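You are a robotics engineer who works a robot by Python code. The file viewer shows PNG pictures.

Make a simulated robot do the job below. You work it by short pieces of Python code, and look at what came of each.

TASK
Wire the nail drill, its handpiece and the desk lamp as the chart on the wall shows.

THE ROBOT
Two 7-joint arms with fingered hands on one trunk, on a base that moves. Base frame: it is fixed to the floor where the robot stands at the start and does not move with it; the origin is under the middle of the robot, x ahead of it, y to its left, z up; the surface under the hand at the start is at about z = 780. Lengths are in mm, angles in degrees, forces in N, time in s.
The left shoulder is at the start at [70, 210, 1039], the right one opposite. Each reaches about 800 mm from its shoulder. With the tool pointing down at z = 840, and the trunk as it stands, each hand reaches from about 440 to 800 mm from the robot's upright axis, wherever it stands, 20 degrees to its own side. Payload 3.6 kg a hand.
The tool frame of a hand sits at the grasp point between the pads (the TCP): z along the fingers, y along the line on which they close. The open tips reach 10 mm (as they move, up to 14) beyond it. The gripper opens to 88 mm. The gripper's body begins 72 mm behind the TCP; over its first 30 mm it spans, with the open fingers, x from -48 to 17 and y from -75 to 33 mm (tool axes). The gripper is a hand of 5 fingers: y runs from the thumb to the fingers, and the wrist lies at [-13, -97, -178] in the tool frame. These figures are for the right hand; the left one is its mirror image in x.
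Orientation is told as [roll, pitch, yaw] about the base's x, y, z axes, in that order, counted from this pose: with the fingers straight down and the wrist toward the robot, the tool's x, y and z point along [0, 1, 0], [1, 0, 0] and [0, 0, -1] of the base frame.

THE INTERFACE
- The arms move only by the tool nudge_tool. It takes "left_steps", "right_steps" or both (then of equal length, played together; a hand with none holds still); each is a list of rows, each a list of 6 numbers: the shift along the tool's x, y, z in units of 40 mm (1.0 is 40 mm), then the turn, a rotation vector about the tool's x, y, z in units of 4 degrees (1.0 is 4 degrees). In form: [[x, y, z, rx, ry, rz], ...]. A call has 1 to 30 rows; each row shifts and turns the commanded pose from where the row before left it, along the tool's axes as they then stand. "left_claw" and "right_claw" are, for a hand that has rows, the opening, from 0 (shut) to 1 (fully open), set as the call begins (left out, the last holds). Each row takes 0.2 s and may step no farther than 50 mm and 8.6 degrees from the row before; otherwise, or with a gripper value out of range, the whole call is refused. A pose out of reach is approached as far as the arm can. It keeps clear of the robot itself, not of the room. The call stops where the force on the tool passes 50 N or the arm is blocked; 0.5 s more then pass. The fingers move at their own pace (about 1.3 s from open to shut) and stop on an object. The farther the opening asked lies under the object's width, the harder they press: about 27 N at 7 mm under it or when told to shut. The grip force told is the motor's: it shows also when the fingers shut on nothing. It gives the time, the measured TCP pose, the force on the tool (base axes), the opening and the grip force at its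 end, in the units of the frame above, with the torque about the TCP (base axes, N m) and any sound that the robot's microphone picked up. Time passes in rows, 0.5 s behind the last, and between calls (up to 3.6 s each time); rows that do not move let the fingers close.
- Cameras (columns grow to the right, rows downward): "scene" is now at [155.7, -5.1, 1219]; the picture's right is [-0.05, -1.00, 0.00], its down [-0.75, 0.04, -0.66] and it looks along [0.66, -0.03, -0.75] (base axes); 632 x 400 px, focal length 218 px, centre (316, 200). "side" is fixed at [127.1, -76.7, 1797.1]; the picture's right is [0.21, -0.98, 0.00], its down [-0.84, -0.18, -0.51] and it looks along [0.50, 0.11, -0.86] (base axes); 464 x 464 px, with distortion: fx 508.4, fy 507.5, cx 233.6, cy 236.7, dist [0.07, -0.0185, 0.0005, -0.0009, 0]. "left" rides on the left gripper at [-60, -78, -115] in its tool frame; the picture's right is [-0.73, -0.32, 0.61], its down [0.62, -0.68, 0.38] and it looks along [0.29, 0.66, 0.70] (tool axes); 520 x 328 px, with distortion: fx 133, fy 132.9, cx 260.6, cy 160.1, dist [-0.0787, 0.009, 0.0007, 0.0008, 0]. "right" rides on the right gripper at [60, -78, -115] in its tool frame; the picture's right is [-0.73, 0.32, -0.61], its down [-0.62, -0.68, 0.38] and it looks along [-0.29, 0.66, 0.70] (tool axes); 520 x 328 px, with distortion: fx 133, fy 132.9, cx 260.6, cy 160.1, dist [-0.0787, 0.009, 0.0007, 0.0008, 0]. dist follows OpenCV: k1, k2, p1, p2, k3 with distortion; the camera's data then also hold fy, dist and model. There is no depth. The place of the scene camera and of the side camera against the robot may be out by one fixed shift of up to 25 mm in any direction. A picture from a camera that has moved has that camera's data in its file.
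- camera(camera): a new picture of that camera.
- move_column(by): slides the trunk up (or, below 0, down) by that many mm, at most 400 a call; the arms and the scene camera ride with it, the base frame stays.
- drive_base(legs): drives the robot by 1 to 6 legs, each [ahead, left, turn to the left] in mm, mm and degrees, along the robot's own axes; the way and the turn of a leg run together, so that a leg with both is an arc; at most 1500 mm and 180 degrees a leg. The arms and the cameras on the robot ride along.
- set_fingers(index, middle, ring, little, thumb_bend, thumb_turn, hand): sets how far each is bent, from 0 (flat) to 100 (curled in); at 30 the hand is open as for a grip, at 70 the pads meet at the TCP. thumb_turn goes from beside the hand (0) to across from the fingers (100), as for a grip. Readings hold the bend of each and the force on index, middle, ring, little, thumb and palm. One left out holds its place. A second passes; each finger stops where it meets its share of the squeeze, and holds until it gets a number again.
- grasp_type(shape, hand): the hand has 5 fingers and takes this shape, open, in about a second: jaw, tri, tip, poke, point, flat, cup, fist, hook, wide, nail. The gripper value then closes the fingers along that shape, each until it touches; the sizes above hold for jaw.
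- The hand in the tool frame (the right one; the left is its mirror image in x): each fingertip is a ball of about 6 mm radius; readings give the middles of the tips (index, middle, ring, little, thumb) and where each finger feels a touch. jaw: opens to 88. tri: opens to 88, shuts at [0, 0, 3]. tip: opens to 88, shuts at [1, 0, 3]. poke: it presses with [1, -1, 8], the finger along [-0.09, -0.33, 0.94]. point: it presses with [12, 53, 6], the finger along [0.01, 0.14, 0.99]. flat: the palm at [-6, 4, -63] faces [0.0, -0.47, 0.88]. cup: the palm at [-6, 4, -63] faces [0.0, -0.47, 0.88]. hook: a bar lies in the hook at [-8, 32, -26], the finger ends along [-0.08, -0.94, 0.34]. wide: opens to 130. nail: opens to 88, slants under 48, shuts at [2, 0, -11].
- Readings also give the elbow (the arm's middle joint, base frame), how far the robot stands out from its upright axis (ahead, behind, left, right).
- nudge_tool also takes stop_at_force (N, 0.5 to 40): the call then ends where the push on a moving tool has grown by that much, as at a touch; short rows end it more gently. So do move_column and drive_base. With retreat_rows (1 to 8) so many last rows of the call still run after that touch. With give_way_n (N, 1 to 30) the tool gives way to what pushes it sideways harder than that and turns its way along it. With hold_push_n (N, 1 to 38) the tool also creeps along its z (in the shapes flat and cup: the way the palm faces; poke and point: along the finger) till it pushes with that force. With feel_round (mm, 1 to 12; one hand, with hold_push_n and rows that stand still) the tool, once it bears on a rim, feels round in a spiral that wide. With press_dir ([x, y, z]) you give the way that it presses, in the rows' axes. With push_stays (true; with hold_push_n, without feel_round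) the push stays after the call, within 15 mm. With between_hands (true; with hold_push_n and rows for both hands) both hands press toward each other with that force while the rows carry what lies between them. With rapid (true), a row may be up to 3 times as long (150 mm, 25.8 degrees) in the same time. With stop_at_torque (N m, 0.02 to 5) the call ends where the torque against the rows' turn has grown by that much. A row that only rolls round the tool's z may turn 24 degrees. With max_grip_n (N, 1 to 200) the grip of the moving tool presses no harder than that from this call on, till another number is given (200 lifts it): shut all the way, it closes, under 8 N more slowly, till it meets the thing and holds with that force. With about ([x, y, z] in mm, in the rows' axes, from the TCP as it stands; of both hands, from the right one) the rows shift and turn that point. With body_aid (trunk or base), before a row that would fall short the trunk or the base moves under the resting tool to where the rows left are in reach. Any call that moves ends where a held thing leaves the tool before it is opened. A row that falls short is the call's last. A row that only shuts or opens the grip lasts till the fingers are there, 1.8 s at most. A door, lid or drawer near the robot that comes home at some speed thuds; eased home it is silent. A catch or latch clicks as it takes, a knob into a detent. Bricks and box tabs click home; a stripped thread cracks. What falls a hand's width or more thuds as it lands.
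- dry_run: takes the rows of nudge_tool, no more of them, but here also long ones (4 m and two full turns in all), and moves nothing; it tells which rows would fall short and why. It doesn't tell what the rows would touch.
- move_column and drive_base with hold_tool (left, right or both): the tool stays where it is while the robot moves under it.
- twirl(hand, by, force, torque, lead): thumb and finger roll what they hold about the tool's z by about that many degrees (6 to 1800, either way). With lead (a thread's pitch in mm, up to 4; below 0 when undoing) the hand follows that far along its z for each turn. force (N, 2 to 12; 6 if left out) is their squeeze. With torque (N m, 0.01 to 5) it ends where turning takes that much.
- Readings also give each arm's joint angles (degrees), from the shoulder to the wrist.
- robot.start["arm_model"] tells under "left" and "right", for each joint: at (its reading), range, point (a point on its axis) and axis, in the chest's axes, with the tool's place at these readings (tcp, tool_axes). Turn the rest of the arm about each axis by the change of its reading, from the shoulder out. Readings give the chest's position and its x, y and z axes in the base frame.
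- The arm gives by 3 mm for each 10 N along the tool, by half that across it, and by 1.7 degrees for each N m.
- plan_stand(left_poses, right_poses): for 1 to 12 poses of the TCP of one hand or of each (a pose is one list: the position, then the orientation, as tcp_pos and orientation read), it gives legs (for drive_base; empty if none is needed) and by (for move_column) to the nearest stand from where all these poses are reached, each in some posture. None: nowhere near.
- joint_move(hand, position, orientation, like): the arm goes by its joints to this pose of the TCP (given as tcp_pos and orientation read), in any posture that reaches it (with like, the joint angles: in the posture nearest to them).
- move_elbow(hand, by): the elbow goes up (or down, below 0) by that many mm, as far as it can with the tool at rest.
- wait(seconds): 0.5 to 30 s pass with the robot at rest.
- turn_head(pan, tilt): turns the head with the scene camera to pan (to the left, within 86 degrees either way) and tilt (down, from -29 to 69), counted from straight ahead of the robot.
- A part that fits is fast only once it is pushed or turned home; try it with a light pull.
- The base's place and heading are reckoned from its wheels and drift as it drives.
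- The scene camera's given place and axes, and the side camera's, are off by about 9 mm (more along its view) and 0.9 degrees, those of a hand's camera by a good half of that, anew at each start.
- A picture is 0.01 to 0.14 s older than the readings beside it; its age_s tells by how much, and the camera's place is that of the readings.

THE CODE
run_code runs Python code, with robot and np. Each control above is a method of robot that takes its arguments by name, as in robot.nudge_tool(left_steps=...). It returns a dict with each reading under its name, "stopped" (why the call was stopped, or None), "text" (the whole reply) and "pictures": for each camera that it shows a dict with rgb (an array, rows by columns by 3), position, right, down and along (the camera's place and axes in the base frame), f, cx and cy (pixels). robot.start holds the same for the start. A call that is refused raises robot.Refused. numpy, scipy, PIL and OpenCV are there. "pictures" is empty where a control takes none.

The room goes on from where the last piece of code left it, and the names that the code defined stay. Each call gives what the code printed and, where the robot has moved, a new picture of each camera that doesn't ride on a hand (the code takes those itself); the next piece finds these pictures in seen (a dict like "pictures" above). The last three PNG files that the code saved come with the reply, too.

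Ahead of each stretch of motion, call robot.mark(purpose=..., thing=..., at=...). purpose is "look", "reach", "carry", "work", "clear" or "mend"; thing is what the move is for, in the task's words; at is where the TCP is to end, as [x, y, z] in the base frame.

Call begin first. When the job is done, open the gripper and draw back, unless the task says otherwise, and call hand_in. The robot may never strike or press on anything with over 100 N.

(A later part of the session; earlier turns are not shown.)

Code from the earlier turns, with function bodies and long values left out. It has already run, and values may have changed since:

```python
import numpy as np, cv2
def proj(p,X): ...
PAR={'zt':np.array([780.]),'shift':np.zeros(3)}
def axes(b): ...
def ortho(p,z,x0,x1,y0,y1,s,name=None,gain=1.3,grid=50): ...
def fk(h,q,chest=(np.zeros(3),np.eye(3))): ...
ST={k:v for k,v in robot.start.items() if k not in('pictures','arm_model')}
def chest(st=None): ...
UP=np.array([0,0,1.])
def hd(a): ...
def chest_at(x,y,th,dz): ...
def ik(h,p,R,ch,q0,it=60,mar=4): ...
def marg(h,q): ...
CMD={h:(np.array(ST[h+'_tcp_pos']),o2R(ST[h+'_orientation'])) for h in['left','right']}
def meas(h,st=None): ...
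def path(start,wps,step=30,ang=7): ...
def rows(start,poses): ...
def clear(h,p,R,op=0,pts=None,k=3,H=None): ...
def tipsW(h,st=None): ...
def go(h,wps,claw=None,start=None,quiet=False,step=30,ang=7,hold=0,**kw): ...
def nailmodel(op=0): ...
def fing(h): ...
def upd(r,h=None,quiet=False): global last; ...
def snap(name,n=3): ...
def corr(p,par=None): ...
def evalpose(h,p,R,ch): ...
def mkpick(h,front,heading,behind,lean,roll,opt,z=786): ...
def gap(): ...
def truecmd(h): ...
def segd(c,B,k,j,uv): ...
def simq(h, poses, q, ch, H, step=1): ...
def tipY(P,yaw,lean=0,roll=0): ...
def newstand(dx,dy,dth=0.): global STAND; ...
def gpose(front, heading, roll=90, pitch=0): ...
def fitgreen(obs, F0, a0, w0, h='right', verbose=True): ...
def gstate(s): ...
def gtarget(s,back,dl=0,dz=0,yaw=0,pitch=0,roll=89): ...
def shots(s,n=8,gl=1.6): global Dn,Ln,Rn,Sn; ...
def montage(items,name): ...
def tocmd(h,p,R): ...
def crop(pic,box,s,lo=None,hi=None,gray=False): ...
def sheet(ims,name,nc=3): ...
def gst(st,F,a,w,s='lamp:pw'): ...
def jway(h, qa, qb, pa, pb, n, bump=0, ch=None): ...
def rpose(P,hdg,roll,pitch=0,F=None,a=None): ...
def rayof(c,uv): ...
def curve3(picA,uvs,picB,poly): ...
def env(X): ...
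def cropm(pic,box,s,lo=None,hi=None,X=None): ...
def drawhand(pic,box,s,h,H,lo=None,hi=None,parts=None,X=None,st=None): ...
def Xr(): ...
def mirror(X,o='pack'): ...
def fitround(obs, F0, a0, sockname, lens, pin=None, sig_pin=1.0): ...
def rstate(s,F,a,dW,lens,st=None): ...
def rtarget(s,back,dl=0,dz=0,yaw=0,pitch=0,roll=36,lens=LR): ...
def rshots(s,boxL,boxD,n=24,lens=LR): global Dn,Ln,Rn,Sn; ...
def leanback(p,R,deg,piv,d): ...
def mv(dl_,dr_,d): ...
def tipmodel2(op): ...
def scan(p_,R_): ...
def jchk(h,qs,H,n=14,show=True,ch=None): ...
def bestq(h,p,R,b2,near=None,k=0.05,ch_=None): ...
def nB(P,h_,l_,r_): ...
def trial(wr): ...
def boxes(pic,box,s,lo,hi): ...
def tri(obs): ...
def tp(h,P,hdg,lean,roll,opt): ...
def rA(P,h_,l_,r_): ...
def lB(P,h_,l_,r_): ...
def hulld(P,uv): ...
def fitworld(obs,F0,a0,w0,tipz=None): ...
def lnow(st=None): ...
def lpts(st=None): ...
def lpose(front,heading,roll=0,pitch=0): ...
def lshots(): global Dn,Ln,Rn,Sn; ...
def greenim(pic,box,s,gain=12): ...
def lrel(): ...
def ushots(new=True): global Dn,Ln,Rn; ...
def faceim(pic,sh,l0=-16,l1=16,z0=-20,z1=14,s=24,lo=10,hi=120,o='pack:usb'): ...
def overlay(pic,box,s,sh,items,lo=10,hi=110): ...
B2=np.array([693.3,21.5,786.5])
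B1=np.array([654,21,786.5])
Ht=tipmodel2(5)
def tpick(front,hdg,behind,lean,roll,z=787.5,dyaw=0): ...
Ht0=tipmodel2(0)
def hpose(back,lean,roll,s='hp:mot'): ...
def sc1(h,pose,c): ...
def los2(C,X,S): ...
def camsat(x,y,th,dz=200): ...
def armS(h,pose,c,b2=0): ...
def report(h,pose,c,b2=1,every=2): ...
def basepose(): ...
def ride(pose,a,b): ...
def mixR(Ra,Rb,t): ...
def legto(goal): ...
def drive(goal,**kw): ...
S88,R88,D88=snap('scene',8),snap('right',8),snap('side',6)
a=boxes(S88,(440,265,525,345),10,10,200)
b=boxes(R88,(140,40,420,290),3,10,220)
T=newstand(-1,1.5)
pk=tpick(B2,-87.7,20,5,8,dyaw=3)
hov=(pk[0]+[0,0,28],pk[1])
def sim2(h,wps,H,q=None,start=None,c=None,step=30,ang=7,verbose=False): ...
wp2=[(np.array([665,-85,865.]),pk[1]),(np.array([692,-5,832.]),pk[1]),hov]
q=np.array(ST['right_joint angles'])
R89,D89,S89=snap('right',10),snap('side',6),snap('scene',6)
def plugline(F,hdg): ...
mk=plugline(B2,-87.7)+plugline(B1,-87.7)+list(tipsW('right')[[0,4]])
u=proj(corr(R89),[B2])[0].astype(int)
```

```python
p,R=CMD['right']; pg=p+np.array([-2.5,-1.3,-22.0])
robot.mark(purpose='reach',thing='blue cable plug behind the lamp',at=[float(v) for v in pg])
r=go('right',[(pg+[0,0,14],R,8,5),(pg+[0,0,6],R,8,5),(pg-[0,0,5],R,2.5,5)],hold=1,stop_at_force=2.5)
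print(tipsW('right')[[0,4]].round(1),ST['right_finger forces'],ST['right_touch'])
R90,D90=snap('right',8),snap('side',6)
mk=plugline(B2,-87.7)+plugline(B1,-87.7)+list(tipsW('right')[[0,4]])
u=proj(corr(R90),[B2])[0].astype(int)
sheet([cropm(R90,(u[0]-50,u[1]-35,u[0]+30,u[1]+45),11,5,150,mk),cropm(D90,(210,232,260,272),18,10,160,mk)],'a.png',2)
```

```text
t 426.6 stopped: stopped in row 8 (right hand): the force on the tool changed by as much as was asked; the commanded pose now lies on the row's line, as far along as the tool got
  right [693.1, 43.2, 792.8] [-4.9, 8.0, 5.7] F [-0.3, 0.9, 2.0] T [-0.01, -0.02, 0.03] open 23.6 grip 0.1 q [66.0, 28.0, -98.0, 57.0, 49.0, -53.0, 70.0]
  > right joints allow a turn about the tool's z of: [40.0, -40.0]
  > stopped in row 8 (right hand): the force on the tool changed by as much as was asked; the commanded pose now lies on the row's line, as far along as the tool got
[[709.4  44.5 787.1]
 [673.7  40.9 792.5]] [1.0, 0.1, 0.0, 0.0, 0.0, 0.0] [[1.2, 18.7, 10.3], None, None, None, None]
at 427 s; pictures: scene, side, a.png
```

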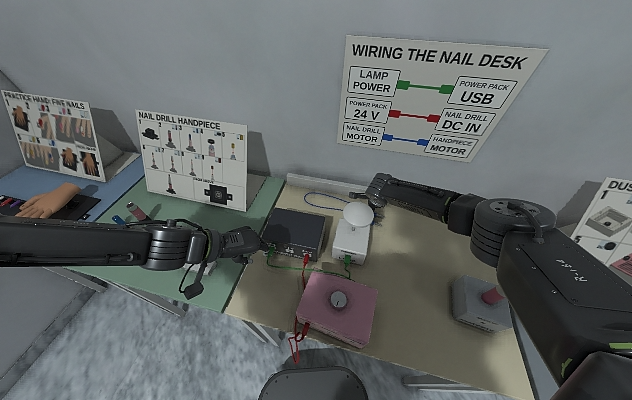

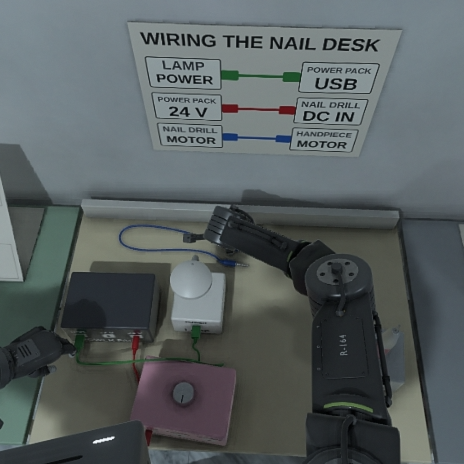

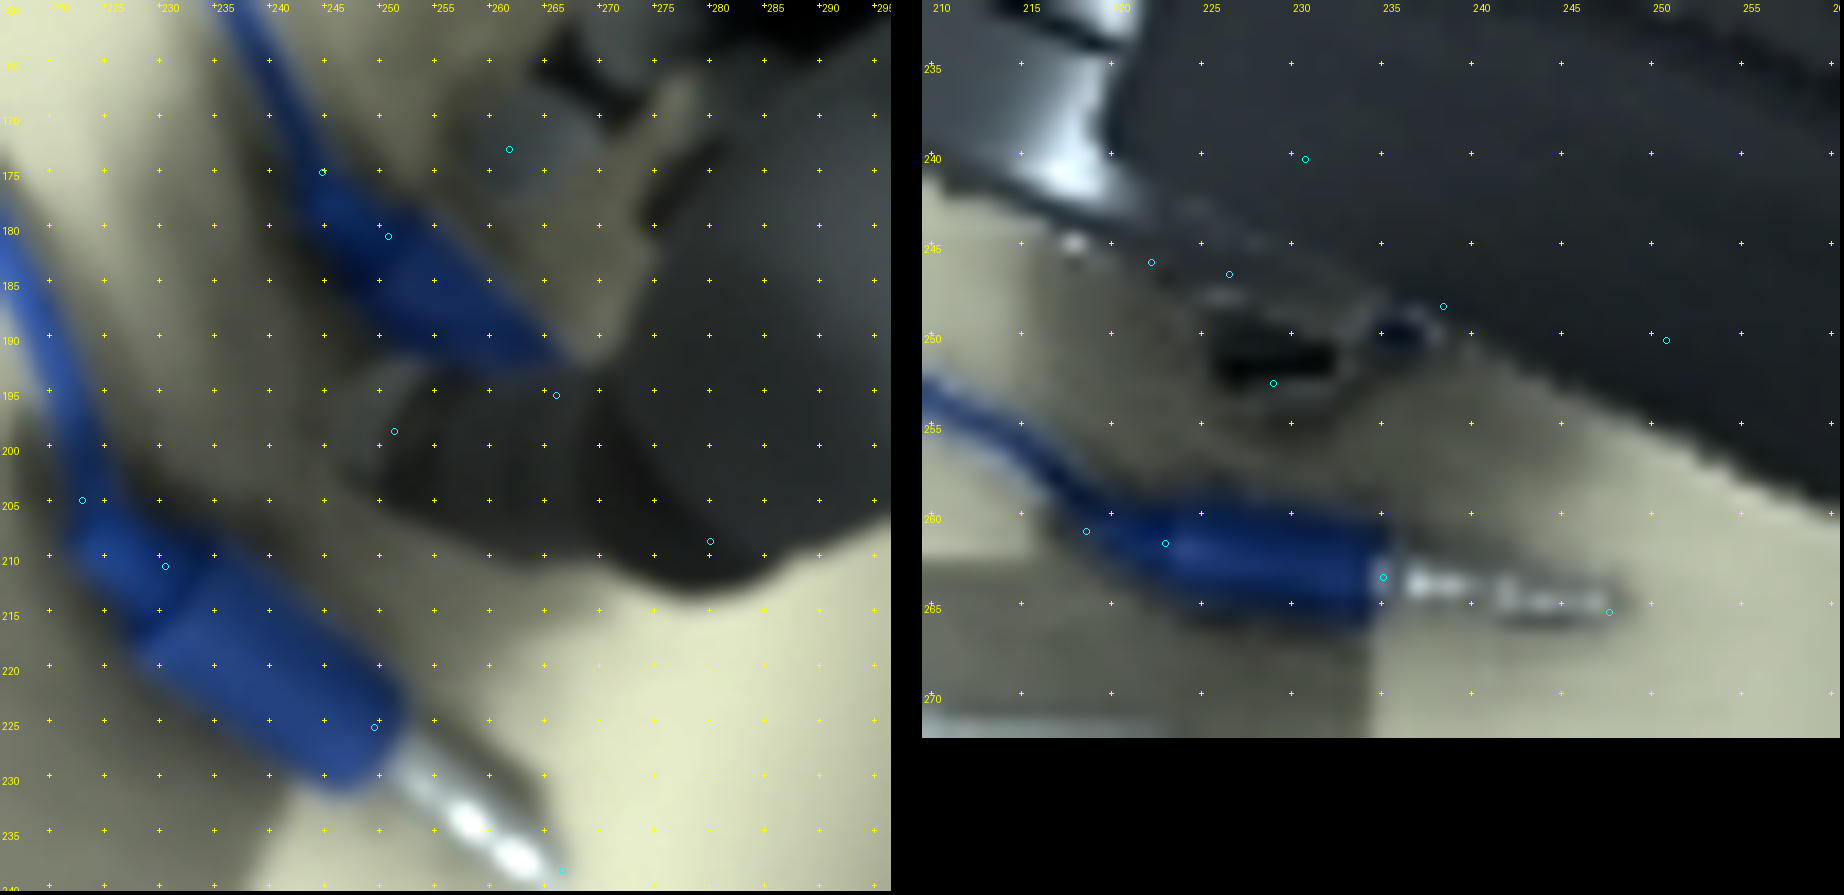

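```python
robot.mark(purpose='reach',thing='blue cable plug behind the lamp',at=[float(v) for v in meas('right')[0]])
r=upd(robot.nudge_tool(right_steps=[[0]*6]*6,right_claw=0.0,max_grip_n=7,hold_push_n=2,press_dir=[float(v) for v in meas('right')[1].T@-UP]),'right')
CMD['right']=meas('right'); fing('right'); print(tipsW('right')[[0,4]].round(1))
R91=snap('right',8)
cropm(R91,(232,160,290,215),16,5,130,list(tipsW('right')[[0,4]])).save('a.png')
```

```text
t 429.6 stopped: None
  right [692.8, 42.7, 792.7] [-4.8, 8.1, 5.5] F [-0.1, -1.3, 2.6] T [-0.02, 0.03, 0.03] open 5.7 grip 6.3 q [66.0, 28.0, -98.0, 57.0, 49.0, -53.0, 70.0]
  > right joints allow a turn about the tool's z of: [40.0, -40.0]
  tips [[1.6, 8.4, 3.6], [-0.2, -11.5, 3.6]] ff [7.4, 0.0, 0.0, 0.0, 8.0, 0.1] touch [[1.4, 4.7, 4.9], None, None, None, [0.4, -6.2, 3.2]]
[[700.4  44.7 787.8]
 [681.   41.1 790.8]]
at 430 s; pictures: scene, side, a.png
```

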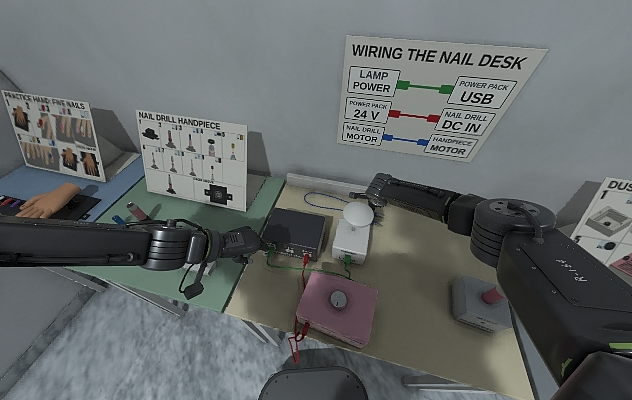

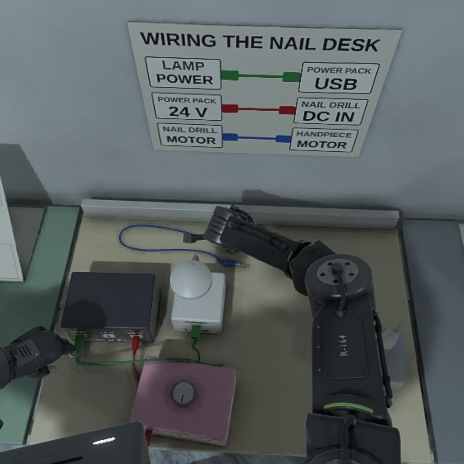

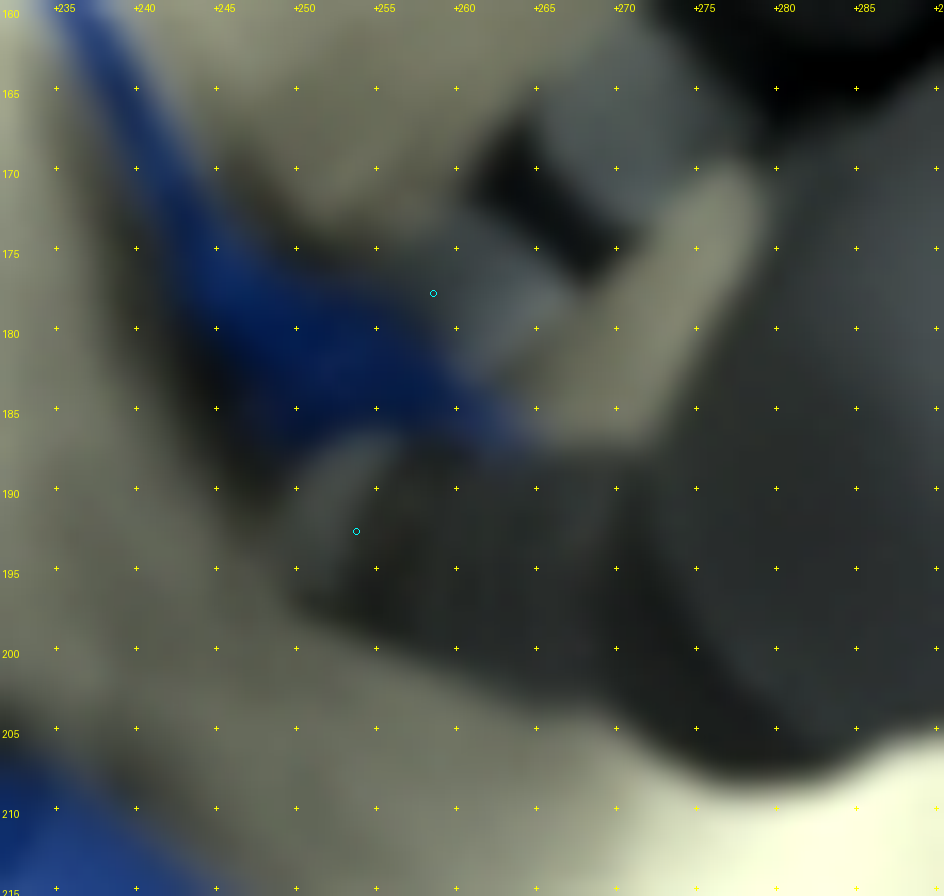

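```python
CMD['right']=(truecmd('right'),CMD['right'][1]); p,R=CMD['right']; pm=meas('right')[0]; print((p-pm).round(1))
tg=pm+[2,-45,24]
robot.mark(purpose='carry',thing='blue cable plug to the handpiece MOTOR socket',at=[float(v) for v in tg])
r=go('right',[(pm+[0,0,14],R,8,5),(tg,R,14,5)],hold=1)
fing('right')
R92,D92,S92=snap('right',8),snap('side',6),snap('scene',6)
sheet([cropm(R92,(232,160,290,215),16,5,160,list(tipsW('right')[[0,4]])),cropm(S92,(360,185,420,240),15,10,200,list(tipsW('right')[[0,4]]))],'a.png',2)
crop(D92,(105,205,305,295),8,10,220).save('b.png')
```

```text
[ 1.  -0.4 -1.1]
t 431.3 stopped: None
  right [693.1, -1.7, 816.9] [-4.9, 7.9, 5.7] F [-0.2, -1.0, -0.6] T [0.0, -0.02, 0.03] open 5.5 grip 7.1 q [68.0, 38.0, -96.0, 69.0, 48.0, -55.0, 70.0]
  > right joints allow a turn about the tool's z of: [60.0, -80.0]
  tips [[1.6, 8.4, 3.6], [-0.5, -11.2, 1.3]] ff [6.9, 0.0, 0.0, 0.0, 6.9, 0.0] touch [[1.2, 4.6, 5.0], None, None, None, [-0.3, -7.1, 3.3]]
at 431 s; pictures: scene, side, a.png, b.png
```

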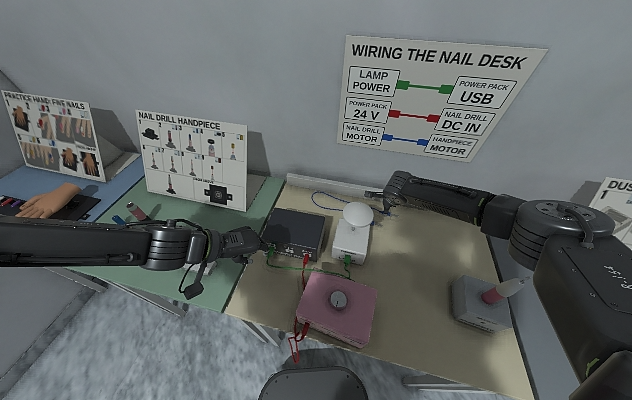

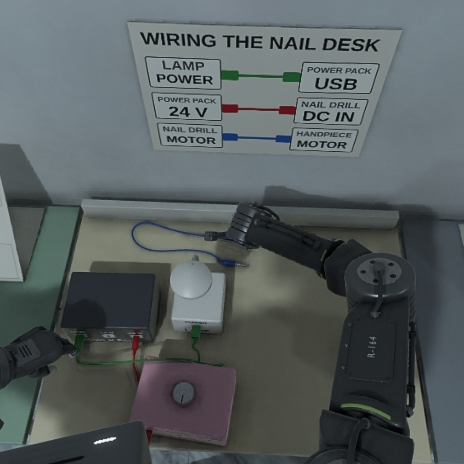

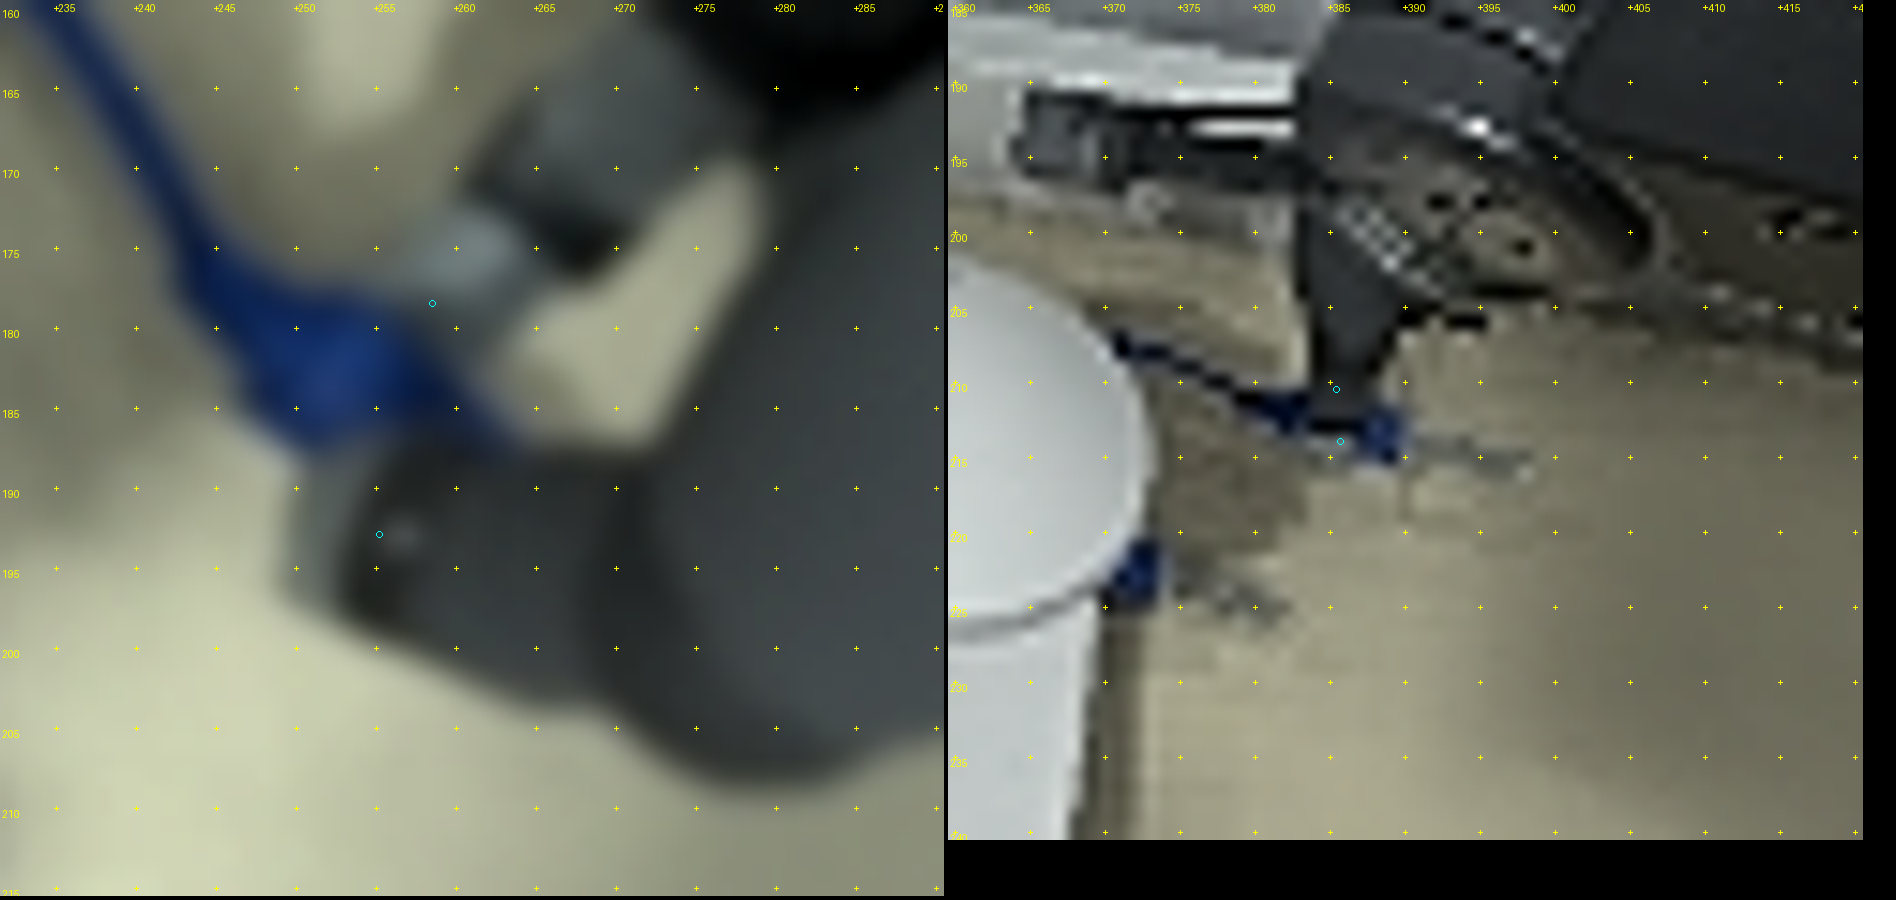

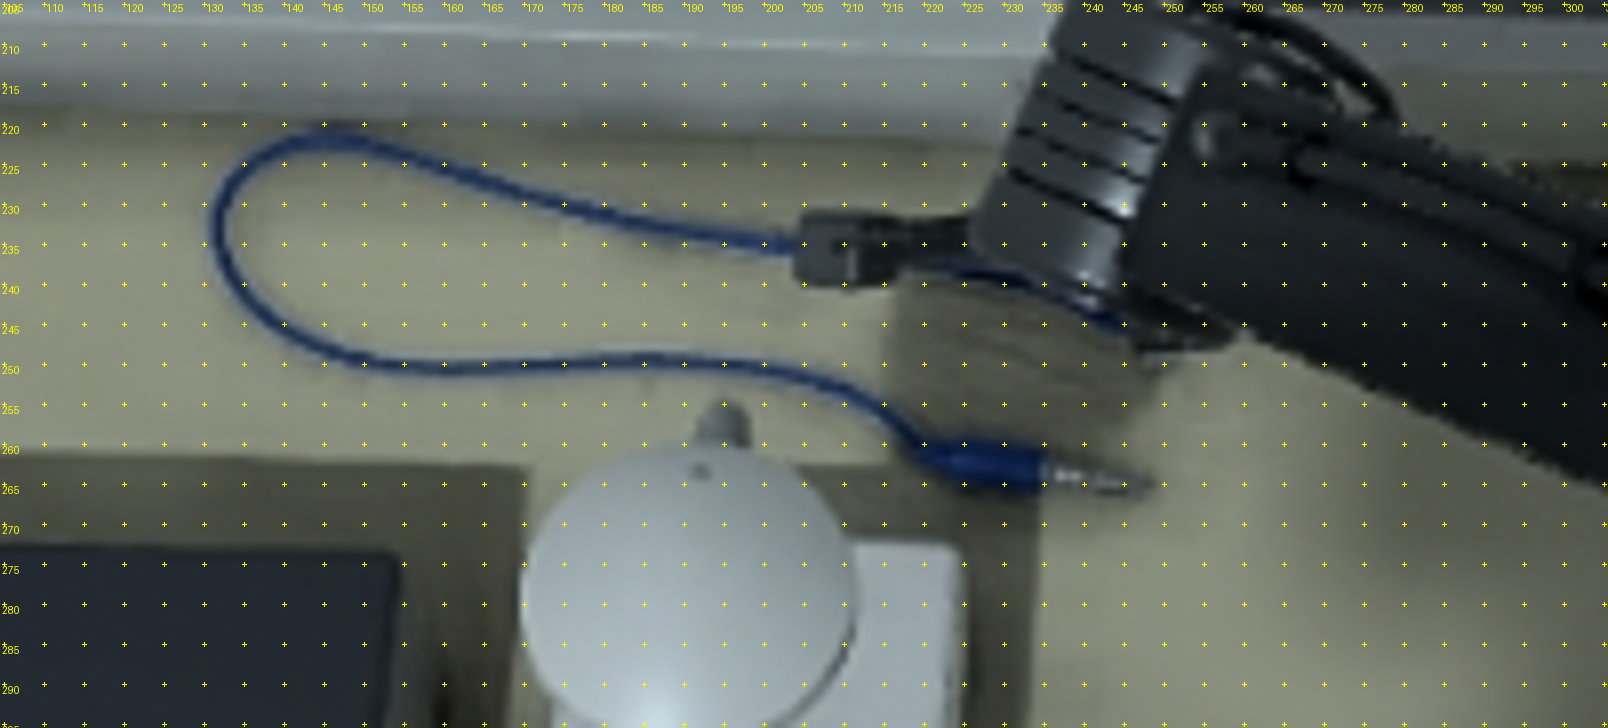

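```python
def bp(P,hdg,lean=5,roll=8): return tp('right',P,hdg,lean,roll,'B')
c1=bp([685,-130,825],-78); c2=bp([630,-185,830],-55,5,5); c3=bp([540,-150,835],-40,5,0)
q1=sim2('right',[c1,c2,c3],Ht0)
SH=np.array([-40,-150,0.]); a0=np.array(ST['robot x, y, heading']); q=q1
for t in np.linspace(0.1,1,10):
    c=chest_at(*(a0*(1-t)+SH*t),198); q,ok=ik('right',*c3,c,q,mar=2)
    if t>0.95 or abs(t-0.5)<0.01: print(q.round(),ok,clear('right',*c3,0,fk('right',q,c)[2],2,Ht0))
c4=bp([430,-185,838],-22,5,-5); c5=bp([378,-250,832],-4,5,-12); c6=hpose(62,5,-18)
q2=sim2('right',[c4,c5,c6],Ht0,q=q,start=c3,c=c,verbose=True)
sim2('right',[hpose(36,5,-18),hpose(17,35,-18)],Ht0,q=q2,start=c6,c=c)
```

```text
n 13 min clear ((13, 'piece', 'forearm'), [563, -158, 836]) min margin (27, [68, 43, -97, 72, 48, -54, 68]) end [59, 83, -102, 115, 26, -24, 48]
[  69.   51. -103.   99.   42.  -32.   36.] True [(16, 'piece', 'forearm'), (57, 'hp', 'thumb')]
[  73.   18. -106.   73.   61.  -30.   20.] True [(18, 'piece', 'forearm'), (57, 'hp', 'thumb')]
((16, 'piece', 'wrist'), [513, -158, 838], 40, [73, 24, -107, 81, 58, -28, 21])
((23, 'piece', 'wrist'), [485, -167, 839], 39, [73, 28, -108, 88, 55, -27, 20])
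((31, 'hp', 'thumb'), [458, -175, 840], 38, [72, 33, -109, 95, 53, -25, 18])
((31, 'hp', 'thumb'), [430, -184, 841], 36, [73, 36, -111, 100, 52, -22, 15])
((31, 'hp', 'ring'), [412, -206, 839], 27, [78, 39, -120, 102, 61, -12, 5])
((29, 'hp', 'little'), [395, -228, 837], 5, [91, 35, -142, 103, 73, 7, -3])
((38, 'hp', 'little'), [378, -250, 835], 2, [92, 38, -145, 103, 43, 13, 19])
((34, 'hp', 'little'), [380, -271, 829], 2, [90, 40, -145, 98, 28, 22, 29])
((30, 'hp', 'little'), [382, -293, 823], 3, [87, 43, -144, 92, 20, 31, 33])
n 6 min clear ((12, 'hp', 'little'), [408, -292, 823]) min margin (3, [87, 39, -144, 86, 21, 35, 35]) end [57, 56, -105, 97, 27, 14, -7]
at 431 s; pictures: none, as the robot has not moved
```

```python
cH=chest_at(*SH,198)
def swv(h,pose,c,q3=-100,b2=1):
    sc,d=evalpose(h,*pose,c)
    if d is None: return None
    Q,S_,E=d; i=np.abs(Q[1,b2,:,2]-q3).argmin(); q=Q[1,b2,i]; return q.round().astype(int).tolist(),round(S_[1,b2,i]),clear(h,*pose,0,fk(h,q,c)[2],1,Ht0)[0]
for lean in (5,35):
  for roll in (-20,-10,0,15):
    print(lean,roll,swv('right',hpose(56 if lean==5 else 17,lean,roll),cH))
c1=bp([685,-125,835],-78,5,10); c2=bp([625,-160,855],-62,5,14); c3=bp([540,-130,860],-48,5,18)
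q=sim2('right',[c1,c2,c3],Ht0)
for t in np.linspace(0.1,1,10):
    c=chest_at(*(a0*(1-t)+SH*t),198); q,ok=ik('right',*c3,c,q,mar=2)
    if t>0.95 or abs(t-0.5)<0.01: print(q.round(),ok,clear('right',*c3,0,fk('right',q,c)[2],2,Ht0))
c4=bp([430,-175,850],-25,5,20); c5=bp([375,-250,835],-3,5,15); c6=hpose(62,5,-8)
q2=sim2('right',[c4,c5,c6,hpose(36,5,-8),hpose(17,35,-8)],Ht0,q=q,start=c3,c=c,verbose=True)
```

```text
5 -20 ([59, 53, -100, 89, 148, -37, -110], 16, (25, 'hp', 'little'))
5 -10 ([60, 53, -98, 95, 123, -34, -86], 41, (25, 'hp', 'little'))
5 0 ([65, 51, -102, 99, 102, -35, -63], 45, (24, 'hp', 'little'))
5 15 ([67, 46, -101, 103, 77, -47, -38], 34, (22, 'hp', 'little'))
35 -20 ([51, 57, -97, 96, -167, -15, -176], -4, (13, 'hp', 'index'))
35 -10 ([57, 56, -103, 102, 161, -3, -145], 3, (13, 'hp', 'index'))
35 0 ([58, 55, -101, 106, 42, -13, -30], 38, (13, 'hp', 'index'))
35 15 ([61, 51, -102, 110, 32, -33, -23], 34, (13, 'hp', 'index'))
n 12 min clear ((47, 'stem', 'cam'), [693, -27, 821]) min margin (27, [68, 42, -97, 72, 49, -54, 68]) end [71, 74, -102, 114, 55, -51, 37]
[ 74.  41. -99.  92.  62. -56.  30.] True [(70, 'piece', 'forearm'), (92, 'hp', 'thumb')]
[ 73.   5. -97.  57.  71. -57.  14.] True [(76, 'piece', 'forearm'), (92, 'hp', 'thumb')]
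((72, 'piece', 'forearm'), [513, -140, 860], 24, [73, 11, -98, 68, 69, -57, 14])
((70, 'hp', 'thumb'), [486, -151, 857], 25, [73, 16, -100, 77, 68, -56, 13])
((59, 'hp', 'thumb'), [458, -162, 855], 25, [73, 20, -101, 85, 67, -56, 11])
((52, 'hp', 'thumb'), [430, -173, 852], 25, [74, 23, -103, 92, 66, -56, 10])
((43, 'hp', 'thumb'), [416, -192, 848], 28, [73, 28, -104, 97, 66, -53, 4])
((44, 'hp', 'thumb'), [403, -211, 845], 31, [73, 32, -105, 101, 66, -50, -2])
((38, 'hp', 'little'), [389, -230, 841], 33, [73, 37, -106, 105, 67, -48, -9])
((39, 'hp', 'little'), [375, -248, 837], 36, [73, 41, -108, 108, 69, -45, -17])
((36, 'hp', 'little'), [376, -260, 834], 37, [72, 45, -107, 107, 76, -38, -28])
((34, 'hp', 'little'), [378, -271, 830], 39, [70, 49, -107, 105, 87, -33, -43])
((32, 'hp', 'little'), [380, -282, 827], 42, [66, 52, -104, 102, 102, -31, -61])
((30, 'hp', 'little'), [382, -293, 823], 47, [60, 54, -98, 97, 116, -34, -80])
((11, 'hp', 'little'), [408, -291, 823], 44, [60, 51, -96, 91, 119, -37, -82])
((14, 'hp', 'little'), [411, -291, 823], 48, [59, 52, -96, 95, 116, -30, -83])
((16, 'hp', 'ring'), [415, -291, 823], 46, [58, 54, -96, 98, 112, -24, -84])
((16, 'hp', 'ring'), [418, -291, 823], 44, [57, 55, -97, 100, 109, -18, -85])
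((17, 'hp', 'ring'), [422, -290, 823], 42, [56, 56, -98, 102, 104, -11, -86])
((13, 'hp', 'index'), [426, -290, 823], 41, [56, 56, -101, 103, 100, -3, -85])
at 431 s; pictures: none, as the robot has not moved
```

```python
c3=bp([520,-135,858],-45,5,18)
robot.mark(purpose='carry',thing='blue cable plug to the handpiece MOTOR socket',at=[float(v) for v in c3[0]])
r=go('right',[c1,c2,c3],claw=0.0,step=25,hold=1,max_grip_n=10)
fing('right'); print(ST['right_elbow'])
R93,D93,S93=snap('right',8),snap('side',6),snap('scene',6)
sheet([cropm(R93,(232,160,290,215),14,5,160,list(tipsW('right')[[0,4]])),crop(S93,(330,190,470,300),7,10,200)],'a.png',2)
ortho(corr(D93),785,380,780,-380,260,2.2,'b.png',gain=1.6)
```

```text
t 433.7 stopped: stopped in row 11 (right hand): the held thing left the tool; the commanded pose is now the measured one
  right [613.0, -156.5, 857.1] [-5.2, 14.1, 30.1] F [0.3, -0.5, -0.3] T [0.01, 0.02, -0.01] open 0.0 grip 7.5 q [70.0, 72.0, -100.0, 101.0, 57.0, -46.0, 39.0]
  > right joints allow a turn about the tool's z of: [100.0, -90.0]
  > heard: thud
  > stopped in row 11 (right hand): the held thing left the tool; the commanded pose is now the measured one
  tips [[0.8, 5.4, 3.9], [0.2, -5.9, 2.9]] ff [0.1, 0.0, 0.1, 0.0, 0.0, 0.0] touch None
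[410.0, -385.1, 1193.9]
at 434 s; pictures: scene, side, a.png, b.png
```

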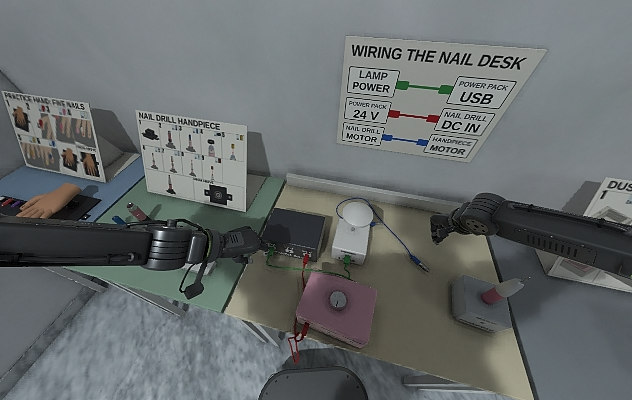

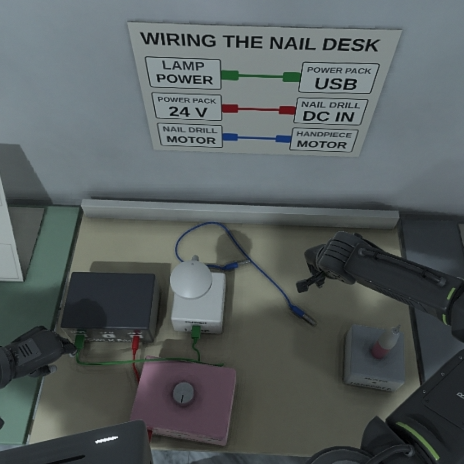

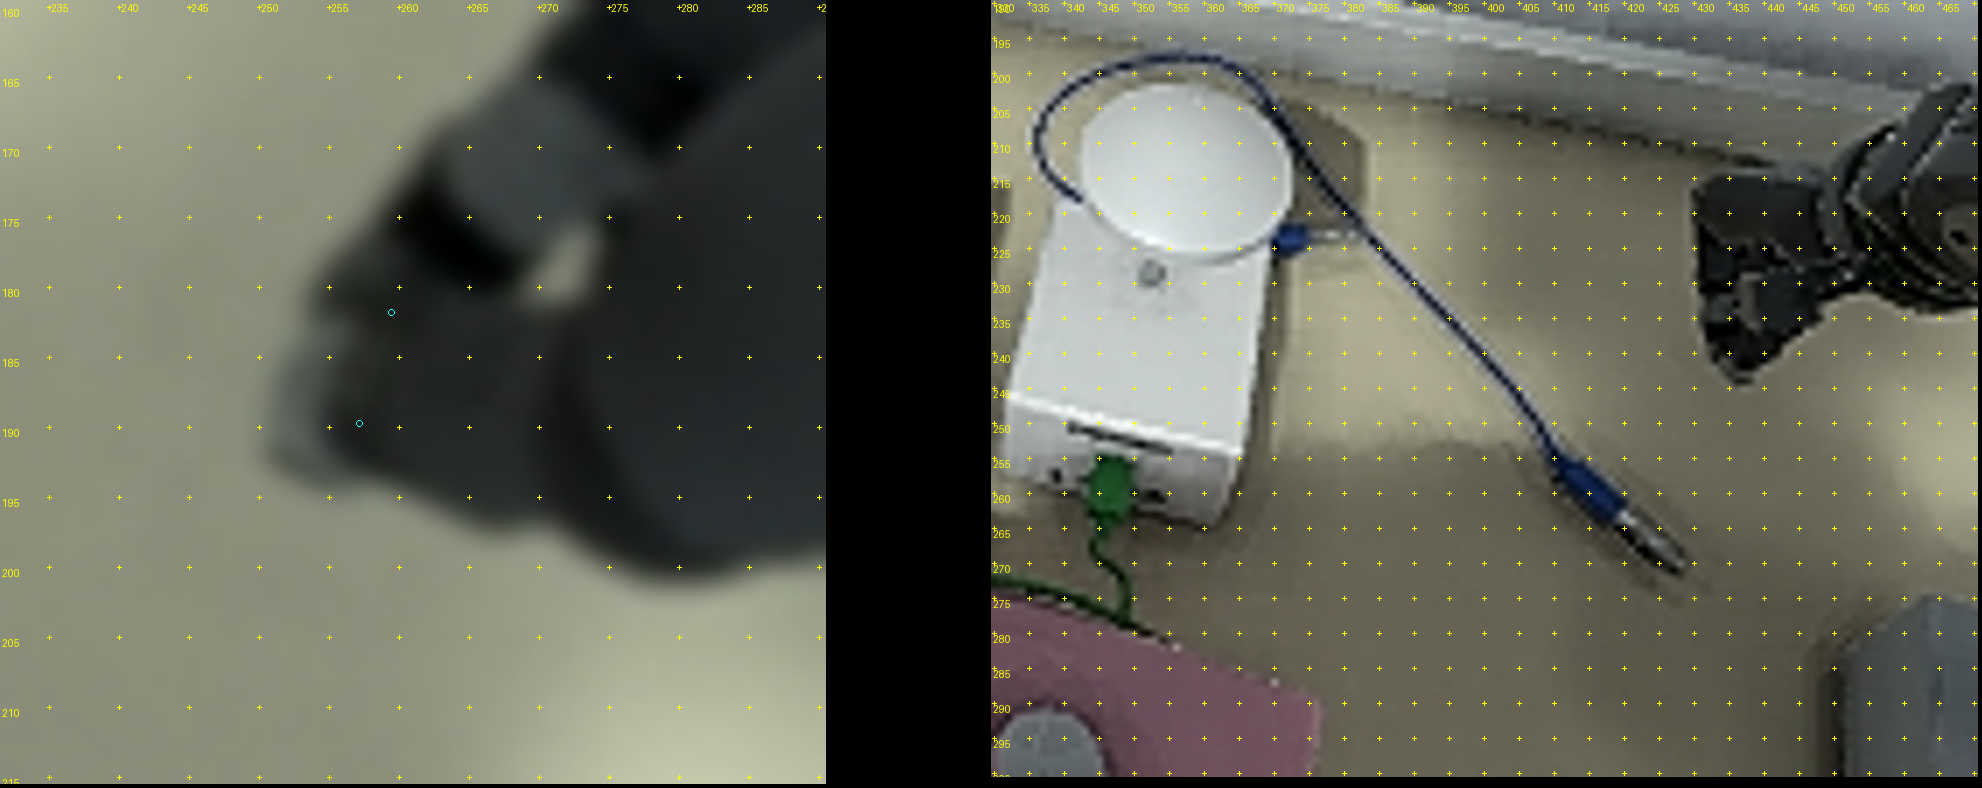

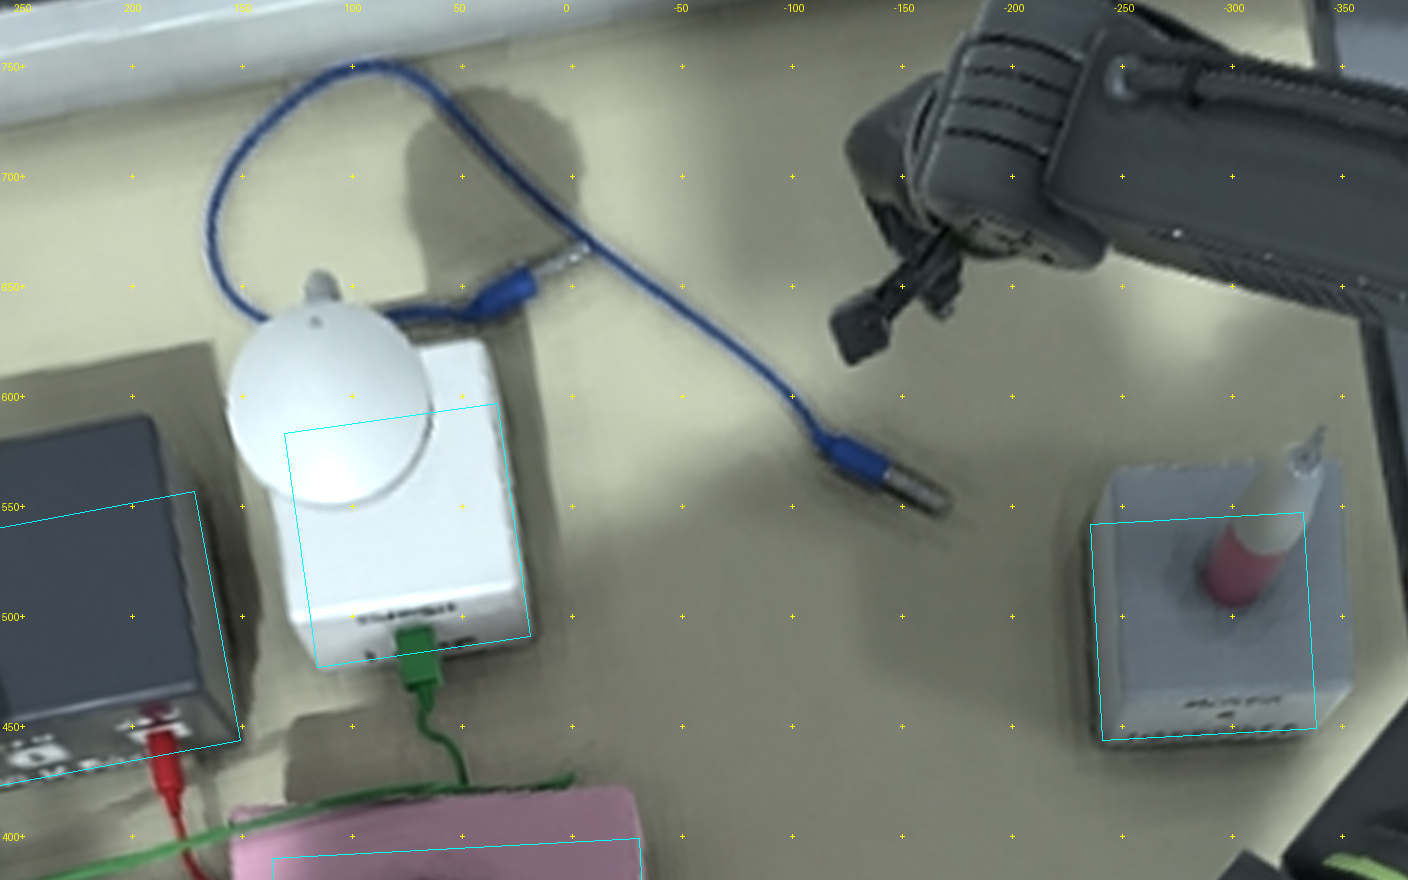

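```python
D94,S94=snap('side',12),snap('scene',12)
a=ortho(corr(D94),786.5,530,610,-185,-85,9,None,gain=2.0,grid=10); b=ortho(corr(S94),786.5,530,610,-185,-85,9,None,gain=2.0,grid=10)
c_=ortho(corr(R93),786.5,530,610,-185,-85,9,None,gain=1.6,grid=10); d_=ortho(corr(D94),786.5,610,690,-30,70,9,None,gain=1.8,grid=10)
sheet([a,b,c_,d_],'a.png',2)
```

```text
at 434 s; pictures: a.png
```

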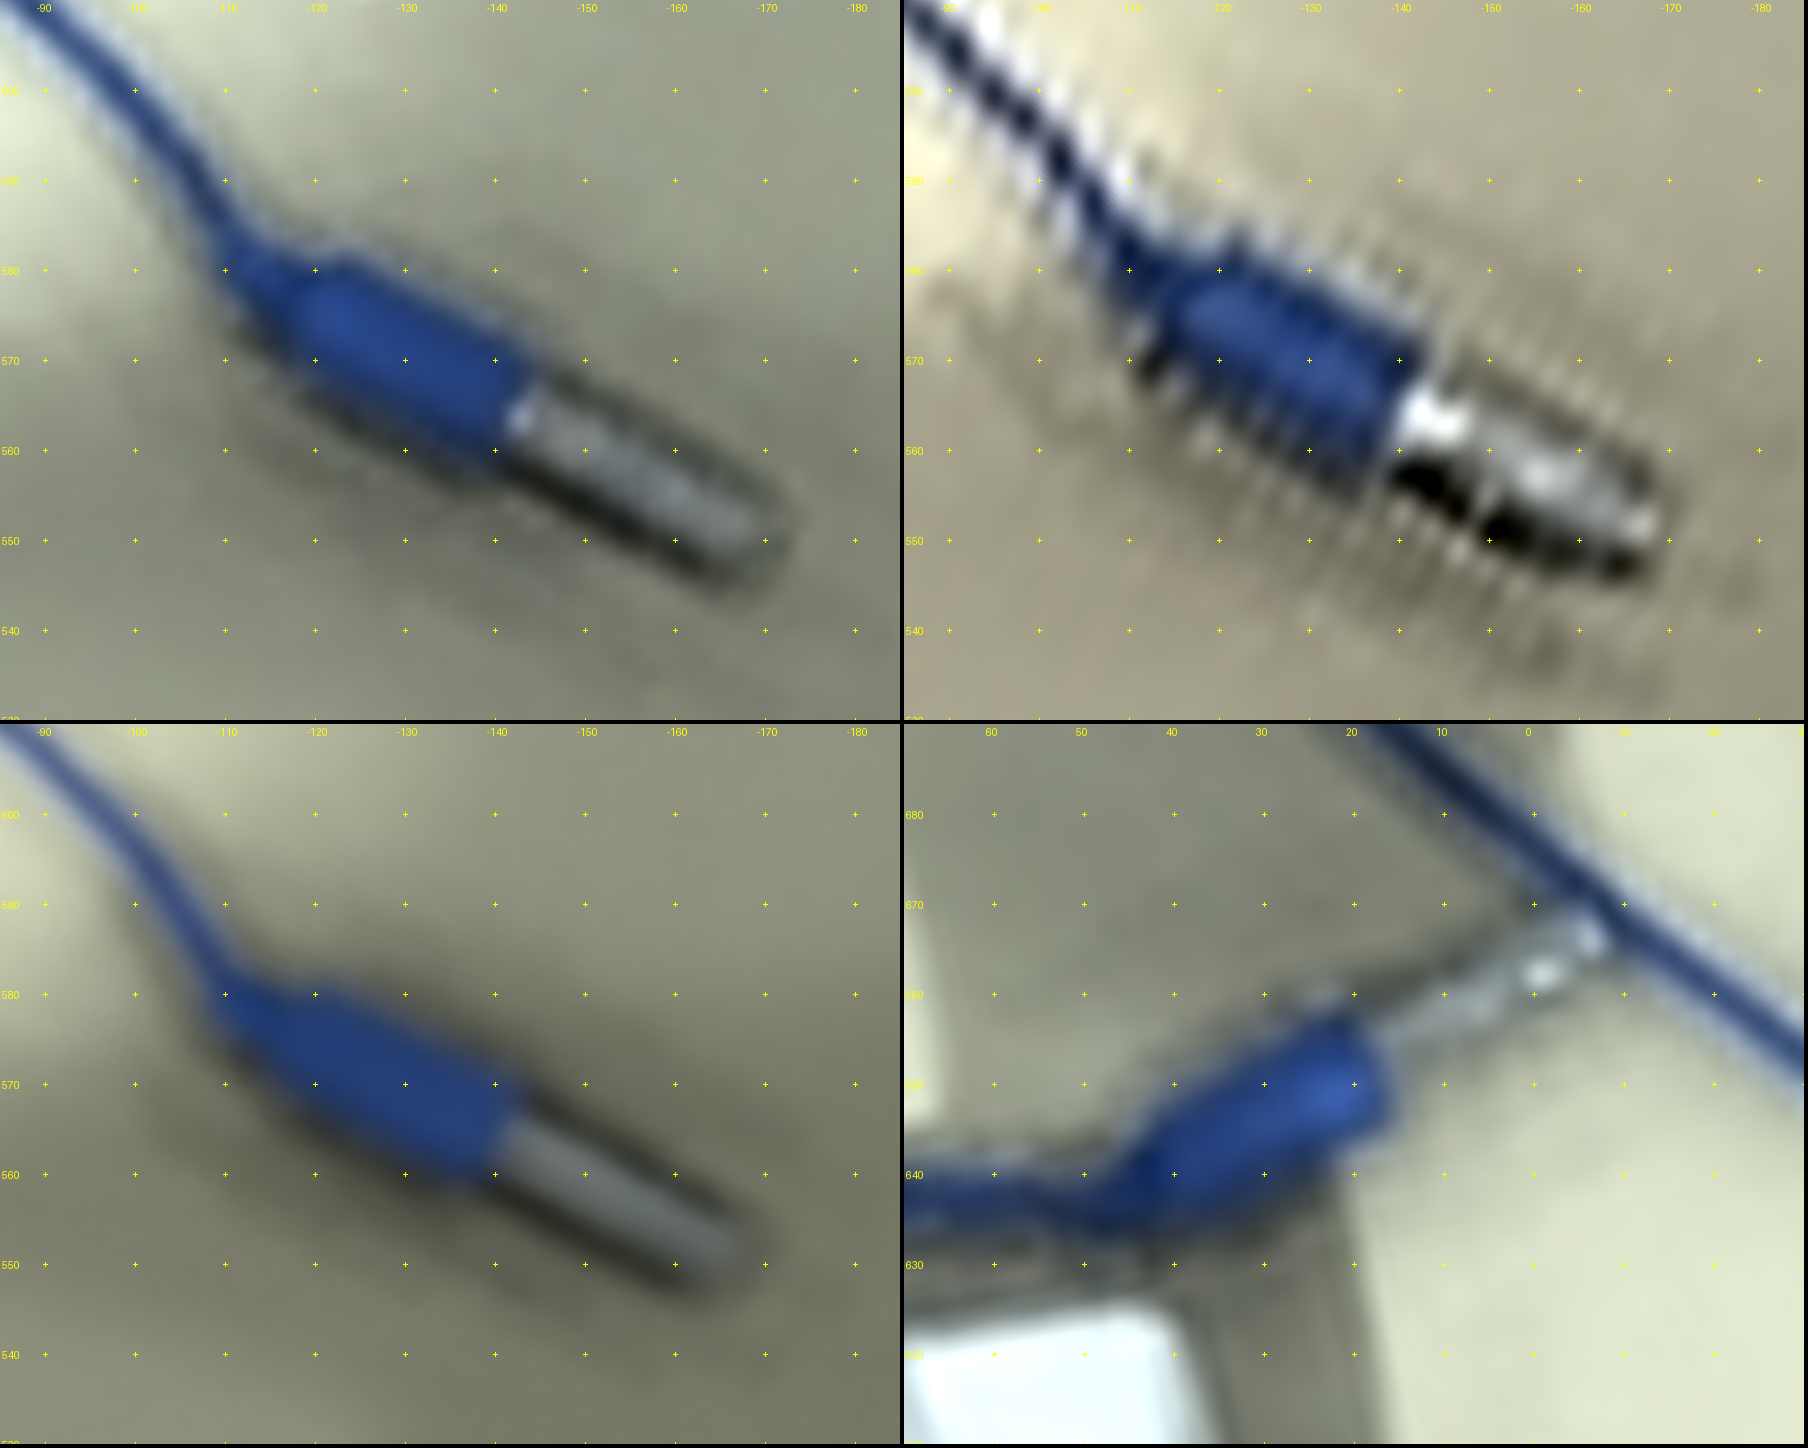

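```python
B2=np.array([564.2,-141,786.5]); HB2=-115.6; Hn=nailmodel(5)
c=chest()
for dy in (0,-8):
  for lean in (15,20,25,30,35,40):
    p,R=mkpick('right',B2,HB2+dy,18,lean,0,'B',z=786.5)
    print(dy,lean,clear('right',p,R,H=Hn,k=3),round(sc1('right',(p,R),c)),swv('right',(p,R),c))
```

```text
0 15 [(29, 'lamp', 'cam'), (49, 'head', 'wrist'), (64, 'stem', 'cam')] 8 ([57, 50, -100, 96, 31, -86, 113], -5, (29, 'lamp', 'cam'))
0 20 [(18, 'lamp', 'cam'), (39, 'head', 'wrist'), (56, 'stem', 'cam')] 6 ([58, 47, -101, 93, 34, -89, 110], -8, (18, 'lamp', 'cam'))
0 25 [(8, 'lamp', 'cam'), (32, 'head', 'wrist'), (49, 'stem', 'cam')] 6 ([59, 44, -102, 89, 36, -92, 107], -11, (8, 'lamp', 'cam'))
0 30 [(-3, 'lamp', 'cam'), (28, 'head', 'wrist'), (43, 'stem', 'cam')] 3 ([56, 42, -97, 86, 35, -97, 102], -16, (-3, 'lamp', 'cam'))
0 35 [(-10, 'lamp', 'cam'), (27, 'head', 'wrist'), (37, 'stem', 'cam')] 2 ([56, 39, -98, 82, 37, -100, 98], -19, (-10, 'lamp', 'cam'))
0 40 [(-14, 'lamp', 'cam'), (29, 'head', 'wrist'), (29, 'stem', 'wrist')] 2 ([56, 36, -99, 78, 38, -102, 95], -21, (-14, 'lamp', 'cam'))
-8 15 [(29, 'lamp', 'cam'), (42, 'head', 'wrist'), (58, 'stem', 'cam')] 7 ([58, 48, -101, 92, 36, -88, 118], -7, (29, 'lamp', 'cam'))
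-8 20 [(19, 'lamp', 'cam'), (35, 'head', 'wrist'), (51, 'stem', 'cam')] 6 ([59, 45, -101, 89, 39, -91, 114], -10, (19, 'lamp', 'cam'))
-8 25 [(8, 'lamp', 'cam'), (30, 'head', 'wrist'), (45, 'stem', 'cam')] 5 ([60, 43, -102, 85, 42, -94, 111], -13, (8, 'lamp', 'cam'))
-8 30 [(-1, 'lamp', 'cam'), (28, 'head', 'wrist'), (40, 'stem', 'cam')] 4 ([60, 40, -102, 81, 44, -97, 107], -16, (-1, 'lamp', 'cam'))
-8 35 [(-8, 'lamp', 'cam'), (29, 'head', 'wrist'), (31, 'stem', 'wrist')] 2 ([60, 37, -102, 77, 45, -99, 103], -18, (-8, 'lamp', 'cam'))
-8 40 [(-12, 'lamp', 'cam'), (20, 'stem', 'wrist'), (33, 'head', 'wrist')] 2 ([57, 34, -98, 72, 43, -103, 97], -22, (-12, 'lamp', 'cam'))
at 434 s; pictures: none, as the robot has not moved
```

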